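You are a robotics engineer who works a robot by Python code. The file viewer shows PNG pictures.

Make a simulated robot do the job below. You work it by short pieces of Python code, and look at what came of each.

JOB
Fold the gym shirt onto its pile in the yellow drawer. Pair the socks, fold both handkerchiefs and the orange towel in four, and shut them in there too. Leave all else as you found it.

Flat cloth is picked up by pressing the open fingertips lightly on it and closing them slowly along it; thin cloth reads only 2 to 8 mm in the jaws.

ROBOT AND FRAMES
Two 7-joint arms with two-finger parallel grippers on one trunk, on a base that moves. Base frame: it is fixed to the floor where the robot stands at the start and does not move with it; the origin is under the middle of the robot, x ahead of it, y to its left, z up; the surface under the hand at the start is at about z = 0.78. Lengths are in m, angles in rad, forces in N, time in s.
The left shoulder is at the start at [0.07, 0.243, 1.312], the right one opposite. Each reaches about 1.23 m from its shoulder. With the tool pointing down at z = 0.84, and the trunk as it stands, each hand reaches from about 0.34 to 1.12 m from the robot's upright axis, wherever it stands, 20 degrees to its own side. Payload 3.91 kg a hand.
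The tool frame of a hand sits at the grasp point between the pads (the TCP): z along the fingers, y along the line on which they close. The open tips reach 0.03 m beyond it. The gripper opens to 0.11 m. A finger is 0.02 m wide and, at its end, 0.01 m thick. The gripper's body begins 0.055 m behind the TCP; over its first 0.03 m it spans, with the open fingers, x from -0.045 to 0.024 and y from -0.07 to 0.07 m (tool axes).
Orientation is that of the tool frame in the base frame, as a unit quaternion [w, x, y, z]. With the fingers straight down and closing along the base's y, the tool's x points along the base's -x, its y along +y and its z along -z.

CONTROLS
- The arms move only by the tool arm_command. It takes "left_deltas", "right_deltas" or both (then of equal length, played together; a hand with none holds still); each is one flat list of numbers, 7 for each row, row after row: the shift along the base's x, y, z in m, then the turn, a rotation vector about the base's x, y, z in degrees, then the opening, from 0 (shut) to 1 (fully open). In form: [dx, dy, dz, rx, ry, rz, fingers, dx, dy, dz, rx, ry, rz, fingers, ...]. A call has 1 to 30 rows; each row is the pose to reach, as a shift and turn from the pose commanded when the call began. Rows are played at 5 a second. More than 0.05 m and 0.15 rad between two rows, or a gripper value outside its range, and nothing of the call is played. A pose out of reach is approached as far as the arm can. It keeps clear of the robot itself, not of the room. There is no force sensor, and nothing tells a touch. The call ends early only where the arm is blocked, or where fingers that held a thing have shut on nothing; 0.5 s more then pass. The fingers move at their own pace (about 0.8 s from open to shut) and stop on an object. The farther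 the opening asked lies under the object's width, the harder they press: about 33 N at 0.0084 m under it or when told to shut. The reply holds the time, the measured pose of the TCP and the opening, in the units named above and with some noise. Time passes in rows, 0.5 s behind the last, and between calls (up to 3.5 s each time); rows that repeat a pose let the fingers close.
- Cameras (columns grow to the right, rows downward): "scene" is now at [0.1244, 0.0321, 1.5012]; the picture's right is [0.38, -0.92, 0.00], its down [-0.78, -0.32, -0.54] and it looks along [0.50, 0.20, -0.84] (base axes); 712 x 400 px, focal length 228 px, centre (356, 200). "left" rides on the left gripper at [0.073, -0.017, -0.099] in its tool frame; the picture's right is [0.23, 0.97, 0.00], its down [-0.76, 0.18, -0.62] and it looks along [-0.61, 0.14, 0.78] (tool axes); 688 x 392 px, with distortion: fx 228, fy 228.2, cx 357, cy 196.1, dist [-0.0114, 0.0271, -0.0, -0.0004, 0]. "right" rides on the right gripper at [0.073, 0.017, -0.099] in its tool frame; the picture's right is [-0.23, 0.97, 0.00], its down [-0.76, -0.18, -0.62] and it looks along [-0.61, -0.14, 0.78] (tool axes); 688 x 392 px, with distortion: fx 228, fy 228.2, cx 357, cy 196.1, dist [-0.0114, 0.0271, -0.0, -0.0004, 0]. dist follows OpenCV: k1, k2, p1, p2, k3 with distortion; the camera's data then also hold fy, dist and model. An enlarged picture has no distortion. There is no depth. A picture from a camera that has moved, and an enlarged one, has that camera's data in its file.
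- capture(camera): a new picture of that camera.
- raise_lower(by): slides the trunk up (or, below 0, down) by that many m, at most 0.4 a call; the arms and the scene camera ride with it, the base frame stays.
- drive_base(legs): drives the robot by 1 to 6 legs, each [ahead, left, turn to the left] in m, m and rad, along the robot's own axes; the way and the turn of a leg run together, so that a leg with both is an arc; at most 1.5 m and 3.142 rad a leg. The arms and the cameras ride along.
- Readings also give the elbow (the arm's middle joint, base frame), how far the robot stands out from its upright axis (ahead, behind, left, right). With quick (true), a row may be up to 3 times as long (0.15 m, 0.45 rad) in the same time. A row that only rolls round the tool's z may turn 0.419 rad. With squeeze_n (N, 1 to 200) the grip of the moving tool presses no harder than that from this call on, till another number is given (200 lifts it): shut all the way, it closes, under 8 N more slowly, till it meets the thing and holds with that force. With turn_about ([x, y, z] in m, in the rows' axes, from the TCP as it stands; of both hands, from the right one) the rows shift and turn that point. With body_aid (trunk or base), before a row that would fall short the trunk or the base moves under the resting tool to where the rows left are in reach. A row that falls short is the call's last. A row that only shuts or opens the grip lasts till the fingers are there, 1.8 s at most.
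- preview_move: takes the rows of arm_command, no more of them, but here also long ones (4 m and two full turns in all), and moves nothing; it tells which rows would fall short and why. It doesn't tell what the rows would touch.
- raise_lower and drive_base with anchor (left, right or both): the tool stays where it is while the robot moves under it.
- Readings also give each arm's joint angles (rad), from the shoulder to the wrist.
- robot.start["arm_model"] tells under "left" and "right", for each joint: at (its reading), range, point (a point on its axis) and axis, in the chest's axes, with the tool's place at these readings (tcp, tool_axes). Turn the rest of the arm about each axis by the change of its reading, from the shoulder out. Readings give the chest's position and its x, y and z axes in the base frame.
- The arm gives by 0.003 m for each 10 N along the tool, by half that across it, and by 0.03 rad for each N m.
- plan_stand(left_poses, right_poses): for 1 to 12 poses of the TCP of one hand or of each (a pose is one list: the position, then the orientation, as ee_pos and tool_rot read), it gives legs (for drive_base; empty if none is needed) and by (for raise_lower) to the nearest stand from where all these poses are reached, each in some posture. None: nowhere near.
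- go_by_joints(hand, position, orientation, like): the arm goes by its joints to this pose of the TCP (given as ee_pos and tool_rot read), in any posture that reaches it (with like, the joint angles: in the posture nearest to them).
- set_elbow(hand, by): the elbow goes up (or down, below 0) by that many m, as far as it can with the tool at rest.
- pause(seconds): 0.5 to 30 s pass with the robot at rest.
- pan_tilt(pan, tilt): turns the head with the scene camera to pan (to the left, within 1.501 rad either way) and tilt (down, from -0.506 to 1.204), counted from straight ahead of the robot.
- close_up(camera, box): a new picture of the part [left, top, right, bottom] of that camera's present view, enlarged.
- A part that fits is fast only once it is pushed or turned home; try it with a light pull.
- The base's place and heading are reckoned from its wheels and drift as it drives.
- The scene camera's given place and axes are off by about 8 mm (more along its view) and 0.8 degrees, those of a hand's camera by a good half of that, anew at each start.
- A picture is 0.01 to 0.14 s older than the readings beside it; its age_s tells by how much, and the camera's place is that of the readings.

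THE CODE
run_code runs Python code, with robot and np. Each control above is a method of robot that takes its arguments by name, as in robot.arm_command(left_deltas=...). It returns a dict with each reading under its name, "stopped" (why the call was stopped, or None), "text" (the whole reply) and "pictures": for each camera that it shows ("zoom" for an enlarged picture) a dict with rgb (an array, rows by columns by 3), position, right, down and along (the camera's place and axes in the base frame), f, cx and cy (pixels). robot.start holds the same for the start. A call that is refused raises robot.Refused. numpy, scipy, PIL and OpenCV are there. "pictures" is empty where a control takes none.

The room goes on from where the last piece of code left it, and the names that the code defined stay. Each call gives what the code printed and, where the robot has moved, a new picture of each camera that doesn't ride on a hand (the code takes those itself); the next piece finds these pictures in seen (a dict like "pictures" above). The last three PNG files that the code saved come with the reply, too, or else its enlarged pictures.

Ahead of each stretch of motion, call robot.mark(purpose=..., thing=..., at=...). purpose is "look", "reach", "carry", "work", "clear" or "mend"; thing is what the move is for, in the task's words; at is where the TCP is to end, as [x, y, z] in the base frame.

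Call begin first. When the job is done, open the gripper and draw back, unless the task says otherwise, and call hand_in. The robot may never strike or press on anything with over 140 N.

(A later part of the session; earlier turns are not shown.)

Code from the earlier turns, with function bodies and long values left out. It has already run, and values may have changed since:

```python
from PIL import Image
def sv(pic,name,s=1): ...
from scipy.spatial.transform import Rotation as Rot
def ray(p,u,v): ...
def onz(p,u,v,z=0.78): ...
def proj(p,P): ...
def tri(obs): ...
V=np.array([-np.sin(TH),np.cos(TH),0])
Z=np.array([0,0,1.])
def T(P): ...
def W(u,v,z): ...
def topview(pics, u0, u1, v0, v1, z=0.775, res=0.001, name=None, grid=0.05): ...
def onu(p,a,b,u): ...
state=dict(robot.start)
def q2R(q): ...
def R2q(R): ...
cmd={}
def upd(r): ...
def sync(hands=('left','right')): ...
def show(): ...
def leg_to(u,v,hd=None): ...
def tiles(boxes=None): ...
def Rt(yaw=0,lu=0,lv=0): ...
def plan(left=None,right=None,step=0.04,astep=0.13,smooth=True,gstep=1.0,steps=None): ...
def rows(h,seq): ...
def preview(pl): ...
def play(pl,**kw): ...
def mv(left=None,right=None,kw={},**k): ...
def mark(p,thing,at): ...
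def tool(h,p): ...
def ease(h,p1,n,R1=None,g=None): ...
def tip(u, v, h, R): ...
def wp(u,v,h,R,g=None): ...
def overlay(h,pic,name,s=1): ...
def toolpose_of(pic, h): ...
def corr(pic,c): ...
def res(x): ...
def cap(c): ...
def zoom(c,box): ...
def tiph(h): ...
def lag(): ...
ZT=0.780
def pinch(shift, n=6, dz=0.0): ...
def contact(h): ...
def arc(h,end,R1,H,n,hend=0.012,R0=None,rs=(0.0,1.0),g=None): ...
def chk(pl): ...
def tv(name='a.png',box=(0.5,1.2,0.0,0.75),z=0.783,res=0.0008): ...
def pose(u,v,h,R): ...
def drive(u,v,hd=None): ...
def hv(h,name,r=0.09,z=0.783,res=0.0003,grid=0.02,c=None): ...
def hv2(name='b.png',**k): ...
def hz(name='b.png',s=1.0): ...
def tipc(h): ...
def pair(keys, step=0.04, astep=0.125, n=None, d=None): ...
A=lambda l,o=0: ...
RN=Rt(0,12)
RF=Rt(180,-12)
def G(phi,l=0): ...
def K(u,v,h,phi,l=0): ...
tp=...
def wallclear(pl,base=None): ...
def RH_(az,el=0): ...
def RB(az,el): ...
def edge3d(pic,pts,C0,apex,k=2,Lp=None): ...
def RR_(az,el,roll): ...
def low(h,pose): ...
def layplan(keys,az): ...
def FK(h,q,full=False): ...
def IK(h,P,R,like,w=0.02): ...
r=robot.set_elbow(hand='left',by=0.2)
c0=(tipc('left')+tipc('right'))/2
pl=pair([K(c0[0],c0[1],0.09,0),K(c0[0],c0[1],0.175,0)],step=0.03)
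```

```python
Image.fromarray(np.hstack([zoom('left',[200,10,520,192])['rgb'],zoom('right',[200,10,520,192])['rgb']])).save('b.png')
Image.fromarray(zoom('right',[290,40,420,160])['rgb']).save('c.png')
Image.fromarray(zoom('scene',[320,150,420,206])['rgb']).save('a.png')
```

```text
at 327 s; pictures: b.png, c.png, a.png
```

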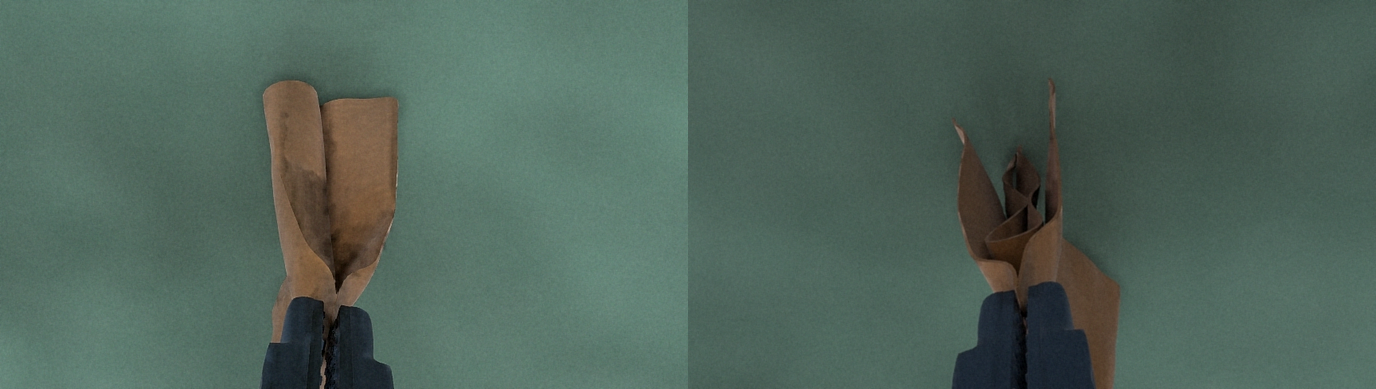

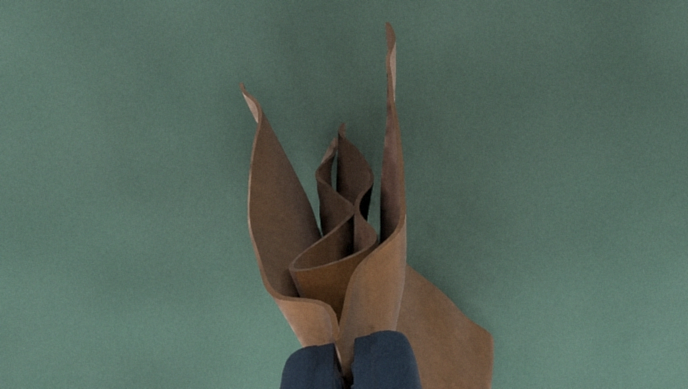

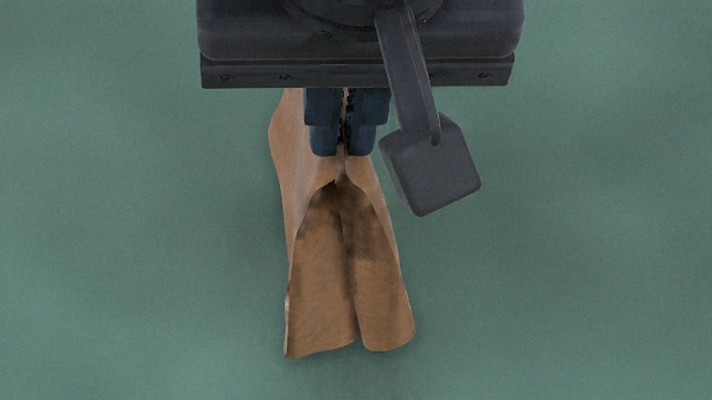

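```python
zr=zoom('right',[290,40,420,160]);zl=zoom('left',[200,10,520,192]);zs=zoom('scene',[320,150,420,206])
gl=W(*(tipc('left')+[-0.012,0,ZT+0.012]));gr=W(*(tipc('right')+[0.012,0,ZT+0.012]))
def line(p,x,y,ss):
    o,d=ray(p,x,y);return [(round(s,3),np.round(T(o+s*d)-[0,0,ZT],3),round(np.linalg.norm(o+s*d-gl),3),round(np.linalg.norm(o+s*d-gr),3)) for s in ss]
print('grips',T(gl),T(gr))
for nm,(x,y),ss in(('inner bend',(290,268),np.arange(0.16,0.26,0.015)),('inner bend2',(378,240),np.arange(0.16,0.26,0.015)),('inner corner',(343,125),np.arange(0.28,0.38,0.015)),('outer L',(242,87),np.arange(0.26,0.34,0.02)),('outer R',(390,23),np.arange(0.26,0.34,0.02))):
    print(nm);[print('  ',l) for l in line(zr,x,y,ss)]
for o in([(zs,286,357),(zl,398,99)],[(zs,415,335),(zl,264,93)],[(zs,362,343),(zl,319,97)]):
    X,e=tri(o);print(T(X)-[0,0,ZT],np.round(e,4),np.linalg.norm(X-gl))
```

```text
grips [0.7068 0.681  0.967 ] [0.8312 0.681  0.967 ]
inner bend
   (np.float64(0.16), array([0.835, 0.69 , 0.151]), np.float64(0.133), np.float64(0.037))
   (np.float64(0.175), array([0.827, 0.693, 0.139]), np.float64(0.13), np.float64(0.05))
   (np.float64(0.19), array([0.819, 0.695, 0.126]), np.float64(0.129), np.float64(0.064))
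   (np.float64(0.205), array([0.812, 0.698, 0.113]), np.float64(0.129), np.float64(0.078))
   (np.float64(0.22), array([0.804, 0.7  , 0.101]), np.float64(0.131), np.float64(0.093))
   (np.float64(0.235), array([0.796, 0.702, 0.088]), np.float64(0.135), np.float64(0.107))
   (np.float64(0.25), array([0.788, 0.705, 0.075]), np.float64(0.14), np.float64(0.122))
inner bend2
   (np.float64(0.16), array([0.835, 0.672, 0.149]), np.float64(0.134), np.float64(0.04))
   (np.float64(0.175), array([0.827, 0.672, 0.136]), np.float64(0.131), np.float64(0.052))
   (np.float64(0.19), array([0.819, 0.673, 0.123]), np.float64(0.13), np.float64(0.066))
   (np.float64(0.205), array([0.812, 0.674, 0.11 ]), np.float64(0.13), np.float64(0.08))
   (np.float64(0.22), array([0.804, 0.674, 0.097]), np.float64(0.132), np.float64(0.094))
   (np.float64(0.235), array([0.796, 0.675, 0.084]), np.float64(0.136), np.float64(0.108))
   (np.float64(0.25), array([0.789, 0.676, 0.072]), np.float64(0.142), np.float64(0.123))
inner corner
   (np.float64(0.28), array([0.807, 0.681, 0.029]), np.float64(0.188), np.float64(0.16))
   (np.float64(0.295), array([0.802, 0.682, 0.015]), np.float64(0.196), np.float64(0.175))
   (np.float64(0.31), array([0.796, 0.683, 0.001]), np.float64(0.206), np.float64(0.189))
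   (np.float64(0.325), array([ 0.79 ,  0.684, -0.013]), np.float64(0.216), np.float64(0.204))
   (np.float64(0.34), array([ 0.784,  0.685, -0.026]), np.float64(0.227), np.float64(0.219))
   (np.float64(0.355), array([ 0.778,  0.686, -0.04 ]), np.float64(0.238), np.float64(0.233))
   (np.float64(0.37), array([ 0.772,  0.686, -0.054]), np.float64(0.25), np.float64(0.248))
outer L
   (np.float64(0.26), array([0.832, 0.707, 0.044]), np.float64(0.192), np.float64(0.146))
   (np.float64(0.28), array([0.826, 0.71 , 0.025]), np.float64(0.203), np.float64(0.165))
   (np.float64(0.3), array([0.819, 0.714, 0.007]), np.float64(0.215), np.float64(0.184))
   (np.float64(0.32), array([ 0.813,  0.717, -0.012]), np.float64(0.228), np.float64(0.203))
   (np.float64(0.34), array([ 0.806,  0.72 , -0.031]), np.float64(0.243), np.float64(0.223))
outer R
   (np.float64(0.26), array([0.836, 0.66 , 0.039]), np.float64(0.198), np.float64(0.15))
   (np.float64(0.28), array([0.83, 0.66, 0.02]), np.float64(0.209), np.float64(0.169))
   (np.float64(0.3), array([0.824, 0.66 , 0.001]), np.float64(0.221), np.float64(0.188))
   (np.float64(0.32), array([ 0.818,  0.659, -0.018]), np.float64(0.235), np.float64(0.207))
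   (np.float64(0.34), array([ 0.812,  0.659, -0.037]), np.float64(0.249), np.float64(0.226))
[0.6976 0.7036 0.0265] [0.0002 0.0002] 0.16229976916125857
[0.7119 0.6395 0.0222] [0. 0.] 0.1700229428322384
[0.7065 0.6661 0.0243] [0. 0.] 0.16336481614825724
at 327 s; pictures: 633_zoom.png, 634_zoom.png, 635_zoom.png
```

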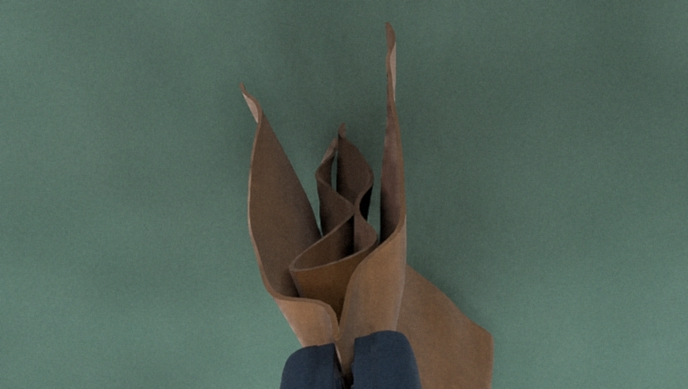

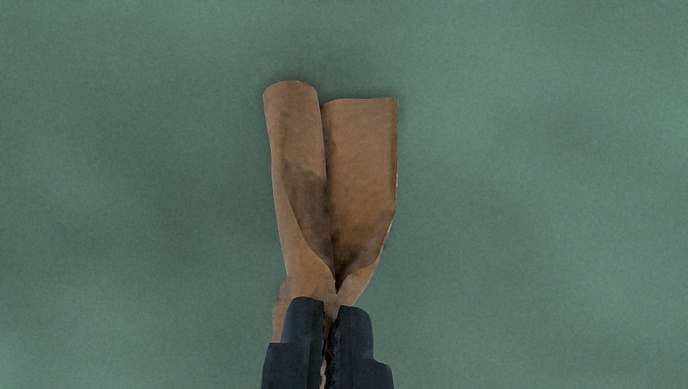

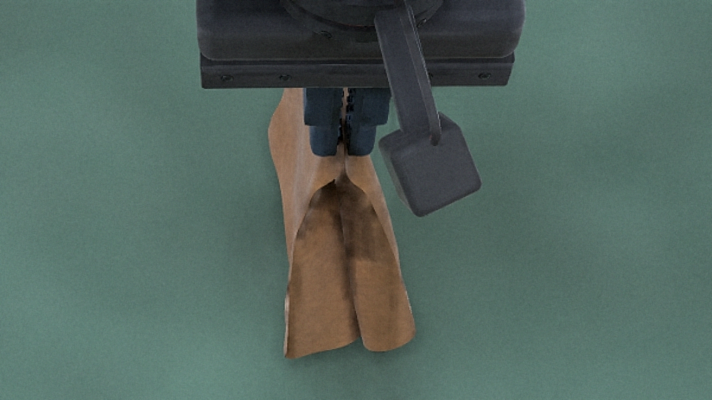

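```python
L0=list(cmd['left']);R0=list(cmd['right']);piv=W(*(tipc('left')+[0.008,0,ZT+0.013]))
def tiltpose(th,dz):
    Q=Rot.from_rotvec(np.radians(th)*V)   # +th tips the far end down
    return (L0[0]+dz*Z,L0[1],0.0),(piv+Q.apply(R0[0]-piv)+dz*Z,Q*R0[1],0.0)
def tiltplan(th0,dz0,th1,dz1,n):
    s=0.5-0.5*np.cos(np.pi*np.arange(1,n+1)/n);ps=[tiltpose(th0+(th1-th0)*x,dz0+(dz1-dz0)*x) for x in s]
    return {'left':[p[0] for p in ps],'right':[p[1] for p in ps]}
pl=tiltplan(0,0,32,0.032,8);e=pl['right'][-1];print(T(e[0]+0.03*e[1].apply([0,0,1]))-[0,0,ZT],low('right',e))
if chk(pl):
    mark('mend','orange towel',T(e[0]));play(pl);show()
    Image.fromarray(np.hstack([zoom('left',[200,10,520,192])['rgb'],zoom('right',[200,10,520,192])['rgb']])).save('b.png')
    Image.fromarray(zoom('scene',[320,140,420,206])['rgb']).save('a.png')
```

```text
[0.7983 0.681  0.16  ] 0.172
left max step 0.006122934917841438 0.0
right max step 0.004759425687393732 0.10686537420166166
preview 8 rows: every row is in reach
left tcp [0.714  0.6815 1.0154] cmd [0.7125 0.681  1.0163] open 0.0034 elbow [0.7063 1.1758 1.129 ] q [ 1.18  0.48 -1.44  2.24  1.05 -1.77  1.68]
right tcp [0.8196 0.68   0.9611] cmd [0.8191 0.681  0.9616] open 0.0023 elbow [0.7001 0.245  1.154 ] q [ 1.24  0.5  -1.52  1.64  1.97 -1.8  -1.96]
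base [0.1661 0.7265] -0.5681670923324823 chest z 1.3137 t 328.4 stopped None
at 330 s; pictures: scene, b.png, a.png
```

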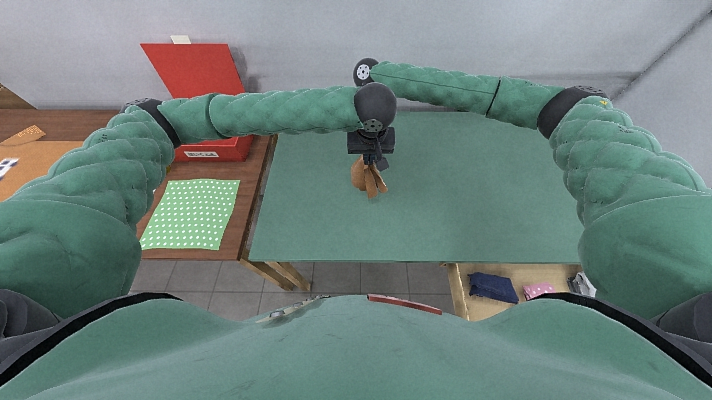

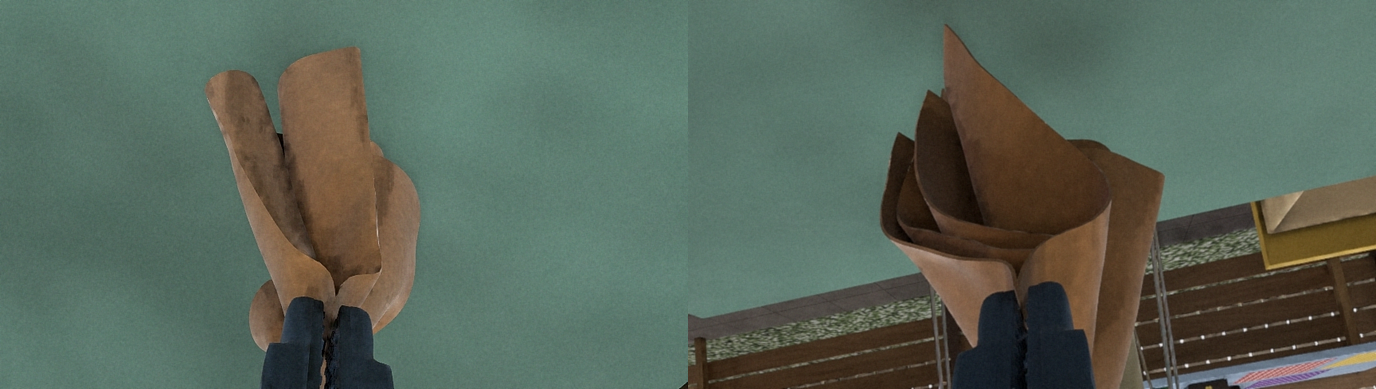

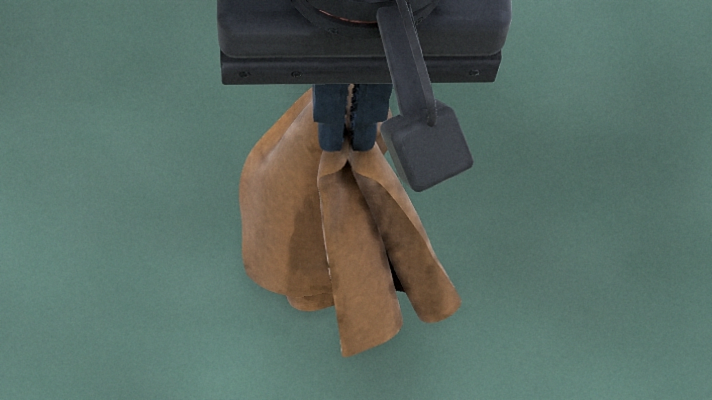

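```python
zr=zoom('right',[275,70,415,150]);Image.fromarray(zr['rgb']).resize((1376,786),Image.BICUBIC).save('a.png')
zr2=zoom('right',[275,10,435,160]);Image.fromarray(zr2['rgb']).resize((zr2['rgb'].shape[1]*2,zr2['rgb'].shape[0]*2),Image.BICUBIC).save('b.png')
```

```text
at 330 s; pictures: a.png, b.png
```

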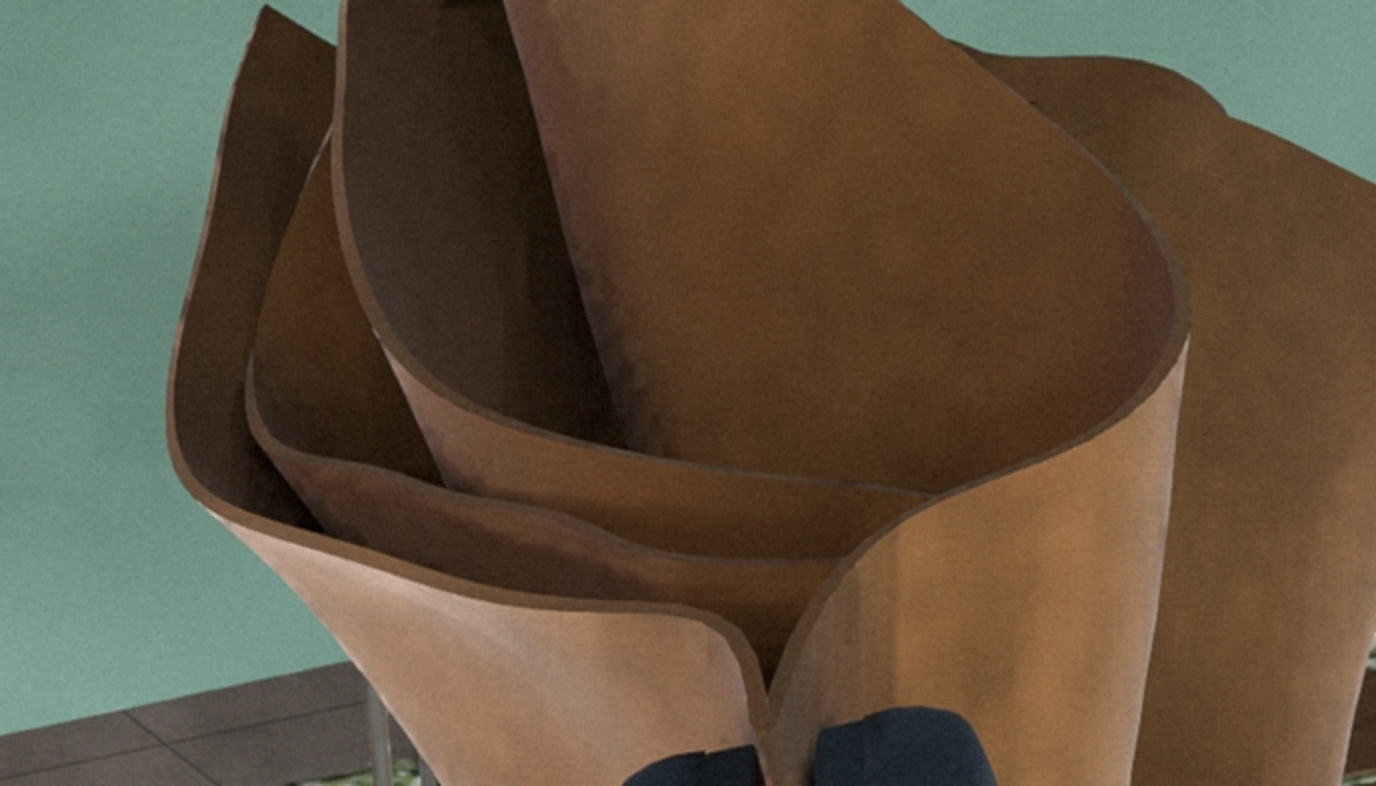

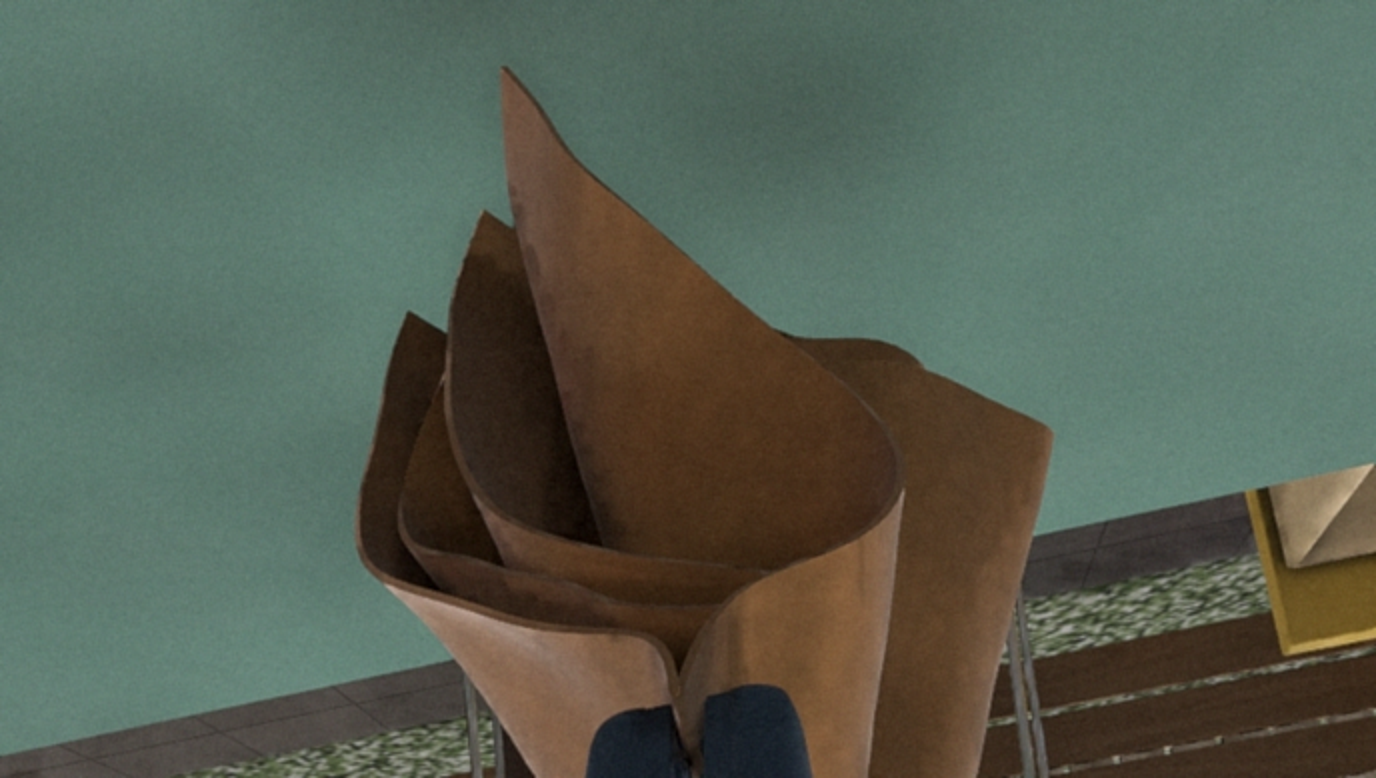

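```python
b=tipc('right');a=tipc('left');Rn=cmd['right'][1];zt=T(Rn.apply([0,0,1]))
Rside=Rot.from_rotvec([0,0,np.radians(-20)])*Rt(90,0,60)
R_=[tp(*(b-0.004*zt),Rn,0.025),tp(*(b-0.05*zt),Rn,0.04),tp(0.83,0.59,0.18,Rt(150,-30,20),0.045),tp(0.75,0.51,0.165,Rt(110,-8,45),0.045),tp(0.66,0.51,0.15,Rside,0.045)]
L_=[tp(*a,RN),tp(a[0],a[1],a[2]+0.015,RN),tp(a[0],a[1],a[2]+0.04,RN),tp(a[0],a[1],a[2]+0.055,RN),tp(a[0],a[1],a[2]+0.06,RN)]
pl=plan(L_,R_,step=0.035,astep=0.14,gstep=0.08)
print([low('right',p) for p in pl['right']])
if chk(pl):
    mark('mend','orange towel',R_[-1][0]);play(pl);show()
    zl=zoom('left',[200,10,520,192]);zr=zoom('right',[160,10,560,238]);zs=zoom('scene',[315,135,435,202])
    Image.fromarray(np.hstack([zl['rgb'][:388],zr['rgb'][:388]])).save('b.png');Image.fromarray(zs['rgb']).save('a.png')
```

```text
[np.float64(0.172), np.float64(0.173), np.float64(0.176), np.float64(0.199), np.float64(0.21), np.float64(0.211), np.float64(0.212), np.float64(0.211), np.float64(0.208), np.float64(0.202), np.float64(0.195), np.float64(0.187), np.float64(0.18), np.float64(0.172), np.float64(0.161), np.float64(0.151), np.float64(0.14), np.float64(0.131), np.float64(0.121)]
left max step 0.009023722136910939 0.0
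right max step 0.031992706748329124 0.13838985307300944
preview 19 rows: every row is in reach
left tcp [0.7135 0.682  1.0763] cmd [0.7125 0.681  1.0763] open 0.0034 elbow [0.7294 1.179  1.211 ] q [ 1.36  0.48 -1.48  2.26  1.21 -1.72  1.74]
right tcp [0.6518 0.4855 0.9449] cmd [0.6511 0.4856 0.945 ] open 0.0447 elbow [ 0.3317 -0.0486  1.234 ] q [ 0.91  1.4  -1.56  2.35  1.74 -0.22 -0.8 ]
base [0.1661 0.7265] -0.5681670923324823 chest z 1.3133 t 335.9 stopped None
at 337 s; pictures: scene, b.png, a.png
```

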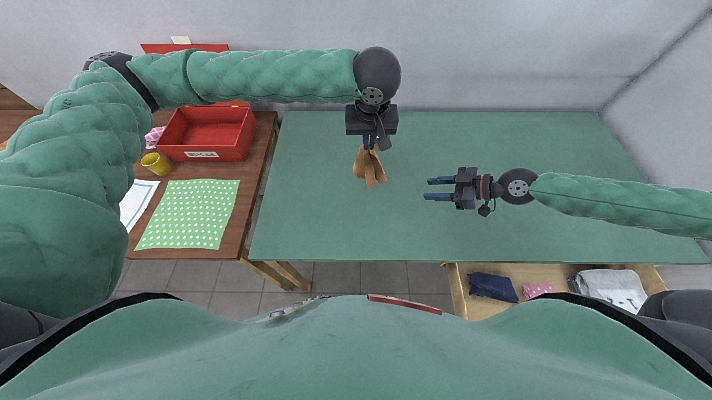

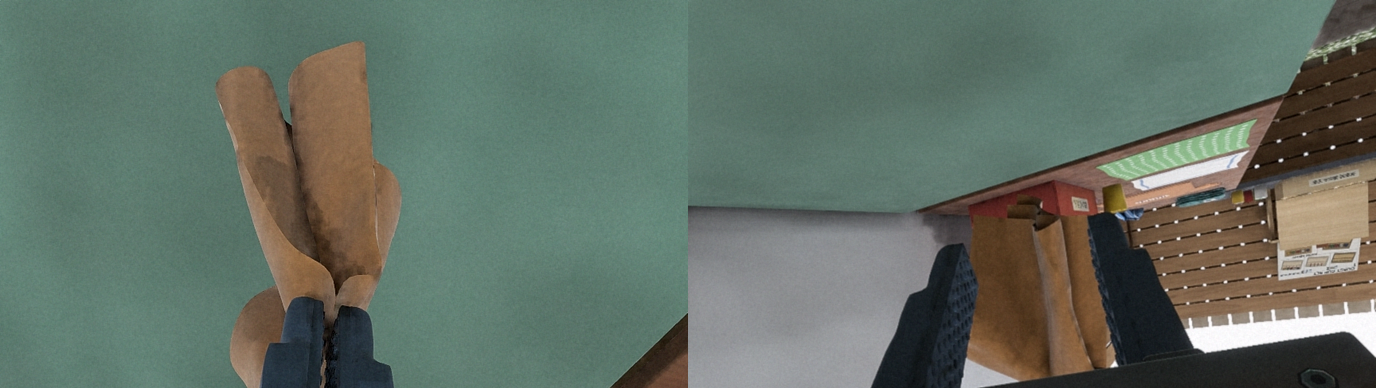

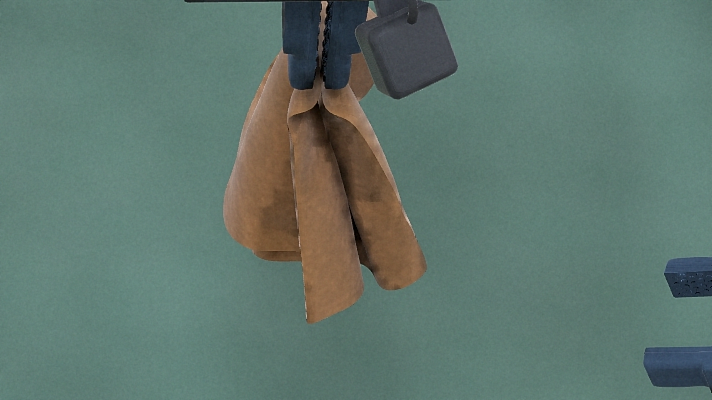

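```python
zr=zoom('right',[310,110,430,200]);zl=zoom('left',[280,20,400,110]);zs=zoom('scene',[350,160,410,195])
print(zr['rgb'].shape,zl['rgb'].shape,zs['rgb'].shape)
Image.fromarray(zr['rgb']).save('a.png');Image.fromarray(zl['rgb']).save('b.png');Image.fromarray(zs['rgb']).save('c.png')
```

```text
(389, 688, 3) (389, 688, 3) (400, 712, 3)
at 337 s; pictures: a.png, b.png, c.png
```

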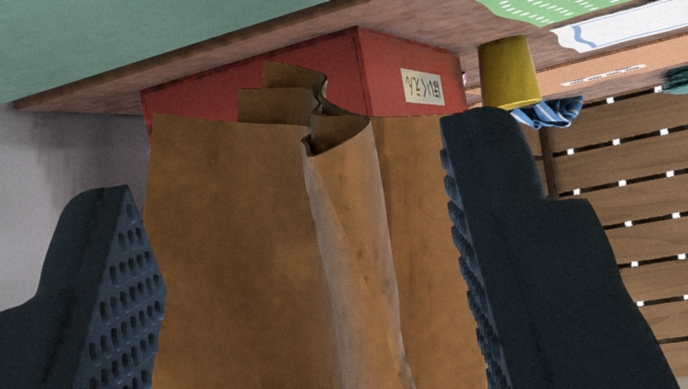

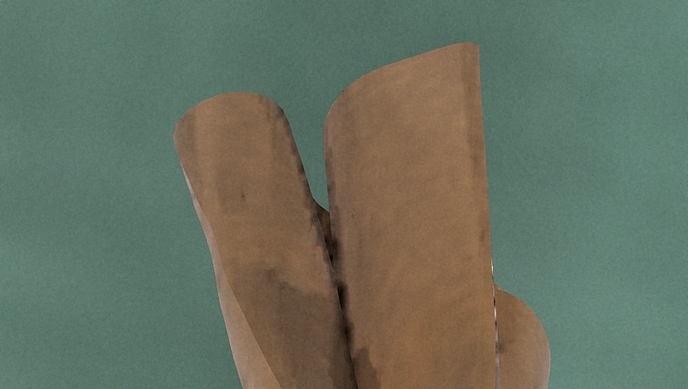

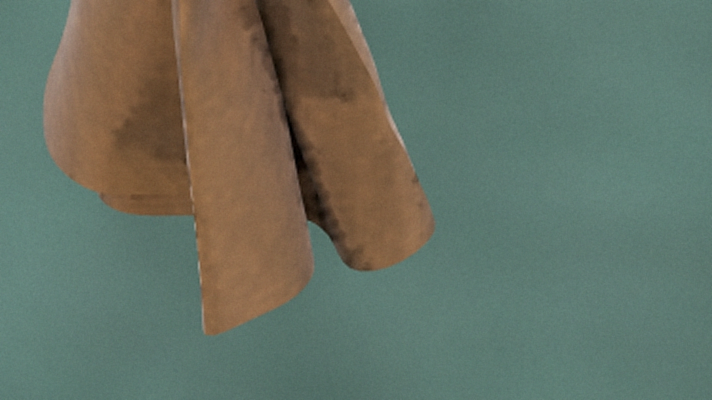

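```python
def tt(nm,o):
    X,e=tri(o);print(nm,np.round(T(X)-[0,0,ZT],4),np.round(e,4));return X
E=tt('R end',[(zr,311,156),(zs,434,230),(zl,175,135)])
tt('R end r-s',[(zr,311,156),(zs,434,230)]);tt('R end r-l',[(zr,311,156),(zl,175,135)]);tt('R end s-l',[(zs,434,230),(zl,175,135)])
tt('R near bulge',[(zr,368,120),(zs,368,270),(zl,245,93)])
tt('R near bulge s-l',[(zs,368,270),(zl,245,93)])
tt('L end',[(zs,205,334),(zl,478,43)])
tt('L bulge',[(zs,312,277),(zl,332,105)])
tt('crease mid',[(zs,385,110),(zl,228,275)])
for nm,(x,y) in(('back of loop',(303,140)),('outer edge',(311,126)),('outer corner',(153,114))):
    o,d=ray(zr,x,y);print(nm,[np.round(T(o+s*d)-[0,0,ZT],3) for s in(0.24,0.26,0.28,0.30,0.32)])
print(tipc('left'),tipc('right'),T(cmd['right'][1].apply([0,0,1])),T(zr['position'])-[0,0,ZT])
```

```text
R end [0.7072 0.6207 0.1325] [0.0007 0.0012 0.0006]
R end r-s [0.7068 0.6203 0.1325] [0.0009 0.0009]
R end r-l [0.7077 0.621  0.1329] [0.0002 0.0002]
R end s-l [0.7101 0.6198 0.1262] [0.0001 0.0001]
R near bulge [0.6971 0.6369 0.1262] [0.0009 0.0017 0.0021]
R near bulge s-l [0.6982 0.6366 0.1249] [0.0018 0.0018]
L end [0.6765 0.6833 0.1271] [0.0004 0.0004]
L bulge [0.6958 0.654  0.1253] [0.0002 0.0002]
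crease mid [0.7174 0.6385 0.1707] [0.0016 0.0016]
back of loop [array([0.696, 0.593, 0.131]), array([0.705, 0.611, 0.129]), array([0.713, 0.629, 0.128]), array([0.722, 0.647, 0.126]), array([0.73 , 0.665, 0.124])]
outer edge [array([0.694, 0.594, 0.128]), array([0.702, 0.612, 0.126]), array([0.71 , 0.63 , 0.124]), array([0.719, 0.648, 0.122]), array([0.727, 0.666, 0.12 ])]
outer corner [array([0.725, 0.575, 0.118]), array([0.735, 0.592, 0.116]), array([0.746, 0.609, 0.113]), array([0.757, 0.625, 0.11 ]), array([0.768, 0.642, 0.107])]
[0.7188 0.681  0.267 ] [0.66 0.51 0.15] [ 0.2962  0.8138 -0.5   ] [0.5944 0.3766 0.1519]
at 337 s; pictures: none, as the robot has not moved
```

```python
Rg=Rot.from_rotvec([0,0,np.radians(-6)])*Rt(90,0,61);dg=T(Rg.apply([0,0,1]));tg=np.array([0.709,0.639,0.139])
R_=[tp(*(tg-0.06*dg),Rg,0.038),tp(*(tg-0.025*dg),Rg,0.038),tp(*tg,Rg,0.038)]
pl=plan(None,R_,steps=[0.03,0.02,0.012])
if chk(pl):
    mark('mend','orange towel',R_[-1][0]);play(pl);show()
    zr=zoom('right',[280,90,440,200]);zl=zoom('left',[250,20,400,110]);zs=zoom('scene',[350,155,420,195])
    Image.fromarray(zr['rgb']).save('a.png');Image.fromarray(zl['rgb']).save('b.png');Image.fromarray(zs['rgb']).save('c.png')
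```

```text
right max step 0.036882365091065704 0.07884981968696556
preview 7 rows: every row is in reach
left tcp [0.7139 0.6819 1.0758] cmd [0.7125 0.681  1.0763] open 0.0034 elbow [0.7301 1.1776 1.212 ] q [ 1.36  0.48 -1.48  2.26  1.21 -1.72  1.74]
right tcp [0.7063 0.6128 0.9332] cmd [0.7063 0.6129 0.9335] open 0.0386 elbow [0.4735 0.0157 1.162 ] q [ 1.02  1.09 -1.59  2.22  1.76 -0.37 -0.82]
base [0.1661 0.7265] -0.5681670923324823 chest z 1.3139 t 338.8 stopped None
at 340 s; pictures: scene, a.png, b.png, c.png
```

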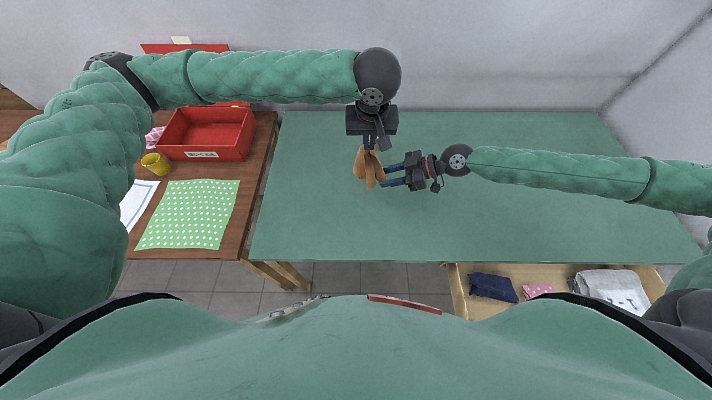

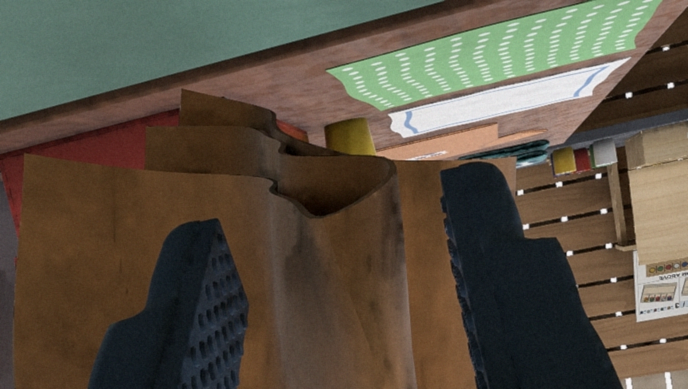

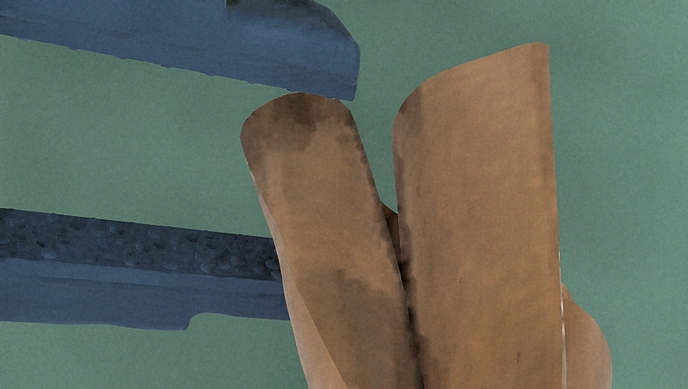

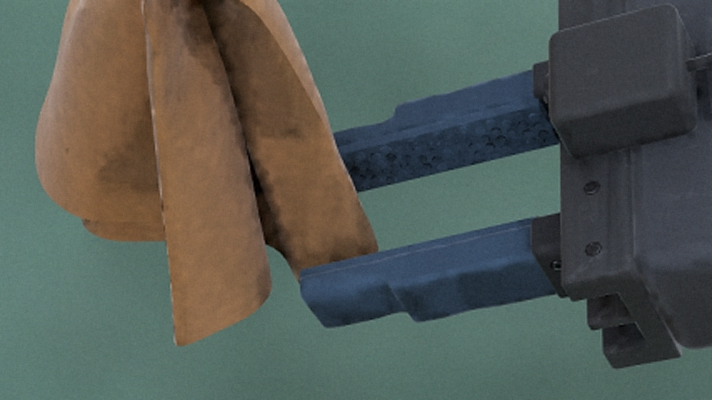

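```python
pinch({'right':(0,0)},n=4);lag()
zr=zoom('right',[280,90,440,200]);zl=zoom('left',[220,20,420,140]);zs=zoom('scene',[335,145,425,195])
Image.fromarray(zr['rgb']).save('a.png');Image.fromarray(zl['rgb']).save('b.png');Image.fromarray(zs['rgb']).save('c.png')
```

```text
left tip z 1.0445 lag [ 1.2282  0.9618 -0.4444] open 0.0034
right tip z 0.9104 lag [ 0.6591 -0.2467  0.0557] open 0.0028
at 346 s; pictures: scene, a.png, b.png, c.png
```

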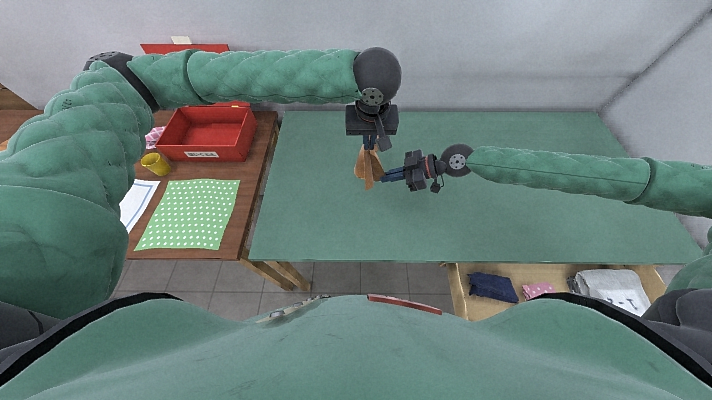

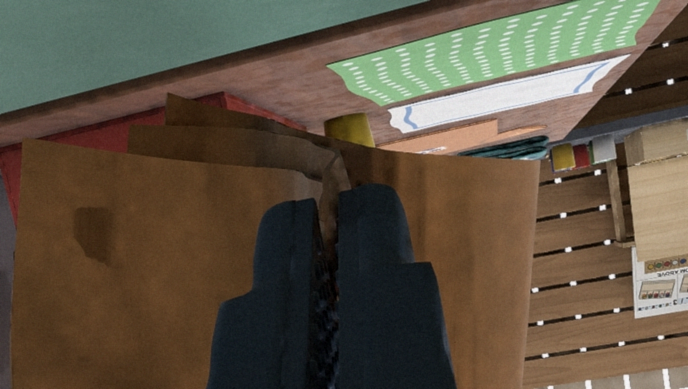

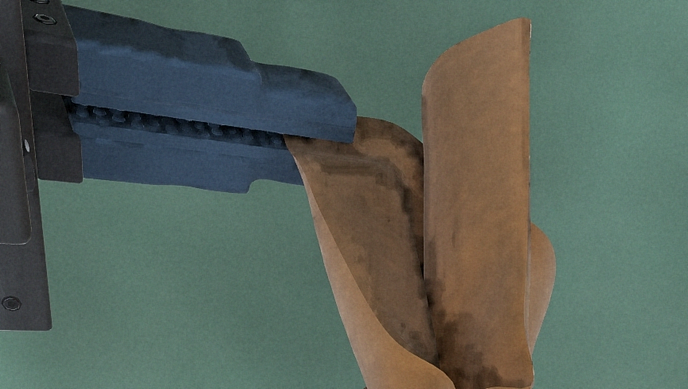

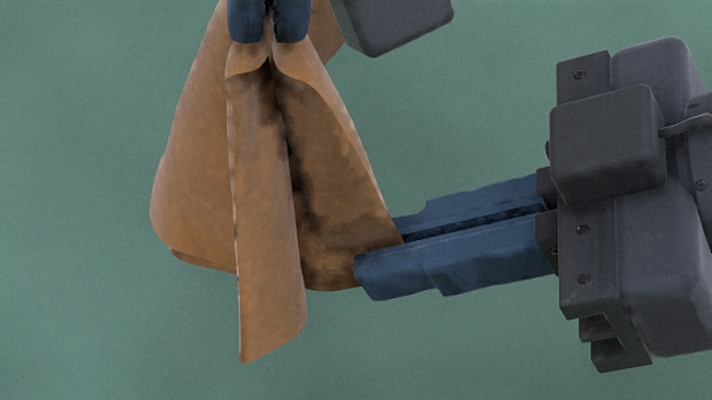

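```python
a=tipc('left');b=tipc('right')
Ls=Rot.from_rotvec([0,0,np.radians(6)])*Rt(-90,0,-55)
L_=[tp(a[0],0.685,0.275,Rt(0,12,-8)),tp(a[0],0.68,0.28,Rt(0,12,-20)),tp(a[0],0.668,0.275,Rt(0,12,-33))]
R_=[tp(0.705,0.59,0.19,Rt(88,0,42)),tp(0.705,0.555,0.27,Rt(90,0,20)),tp(0.705,0.565,0.35,Rt(90,0,5))]
pl=plan(L_,R_,step=0.035,astep=0.13)
print([round(np.linalg.norm((p[0]+0.03*p[1].apply([0,0,1]))-(q[0]+0.03*q[1].apply([0,0,1]))),3) for p,q in zip(pl['left'],pl['right'])])
L2=[tp(a[0],0.67,0.277,Rt(0,12,-33),0.025),tp(a[0]-0.005,0.715,0.295,Rt(-15,10,-38),0.035),tp(0.71,0.79,0.23,Rt(-55,5,-48),0.04),tp(0.70,0.80,0.13,Ls,0.04)]
ok=chk(pl) and chk(plan(L_+L2,R_+[R_[-1]]*4))
if ok:
    mark('mend','orange towel',R_[-1][0]);play(pl)
    pl2=plan(L2,None,step=0.035,astep=0.14,gstep=0.07);mark('mend','orange towel',L2[-1][0]);play(pl2);show()
    zl=zoom('left',[160,10,560,238]);zr=zoom('right',[200,0,520,182]);zs=zoom('scene',[290,100,470,201])
    Image.fromarray(np.hstack([zl['rgb'][:388],zr['rgb'][:388]])).save('b.png');Image.fromarray(zs['rgb']).save('a.png')
```

```text
[np.float64(0.132), np.float64(0.13), np.float64(0.127), np.float64(0.126), np.float64(0.126), np.float64(0.125), np.float64(0.124), np.float64(0.128)]
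left max step 0.005999664241599781 0.09472437393565383
right max step 0.0374592048621391 0.12983844849649978
preview 8 rows: every row is in reach
left max step 0.029213098921450652 0.1245275414597837
right max step 0.04808258468303197 0.12452754145978367
preview 20 rows: every row is in reach
left tcp [0.6987 0.8255 0.927 ] cmd [0.6974 0.8244 0.9272] open 0.0397 elbow [0.47  1.424 1.137] q [ 0.89  1.09 -1.44  2.25  1.5  -0.5  -0.58]
right tcp [0.7057 0.5634 1.1598] cmd [0.705  0.5624 1.1599] open 0.0028 elbow [0.5797 0.0605 1.342 ] q [ 1.66  0.94 -1.58  2.35  1.66 -1.49 -0.17]
base [0.1661 0.7265] -0.5681670923324823 chest z 1.3133 t 353.2 stopped None
at 355 s; pictures: scene, b.png, a.png
```

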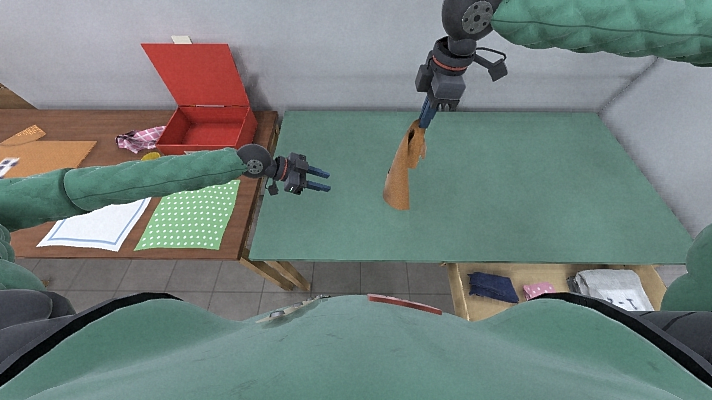

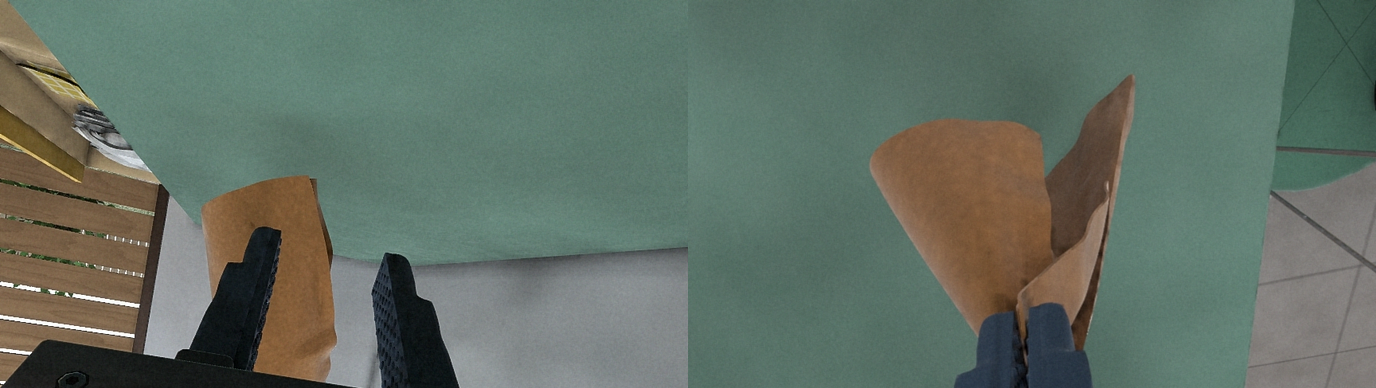

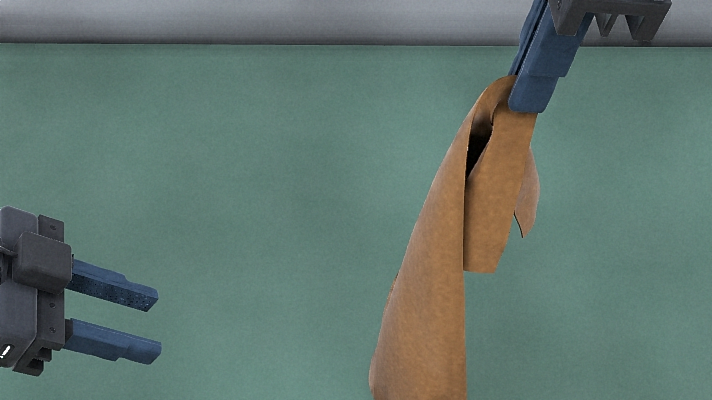

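```python
zs=zoom('scene',[330,115,470,220]);zl=zoom('left',[240,95,400,235]);zr=zoom('right',[265,20,425,180])
print(zs['rgb'].shape,zl['rgb'].shape,zr['rgb'].shape)
for z_,n in((zs,'a.png'),(zl,'b.png'),(zr,'c.png')):
    im=Image.fromarray(z_['rgb']);im.resize((im.width*2,im.height*2),Image.BICUBIC).save(n)
```

```text
(400, 712, 3) (389, 688, 3) (389, 688, 3)
at 358 s; pictures: a.png, b.png, c.png
```

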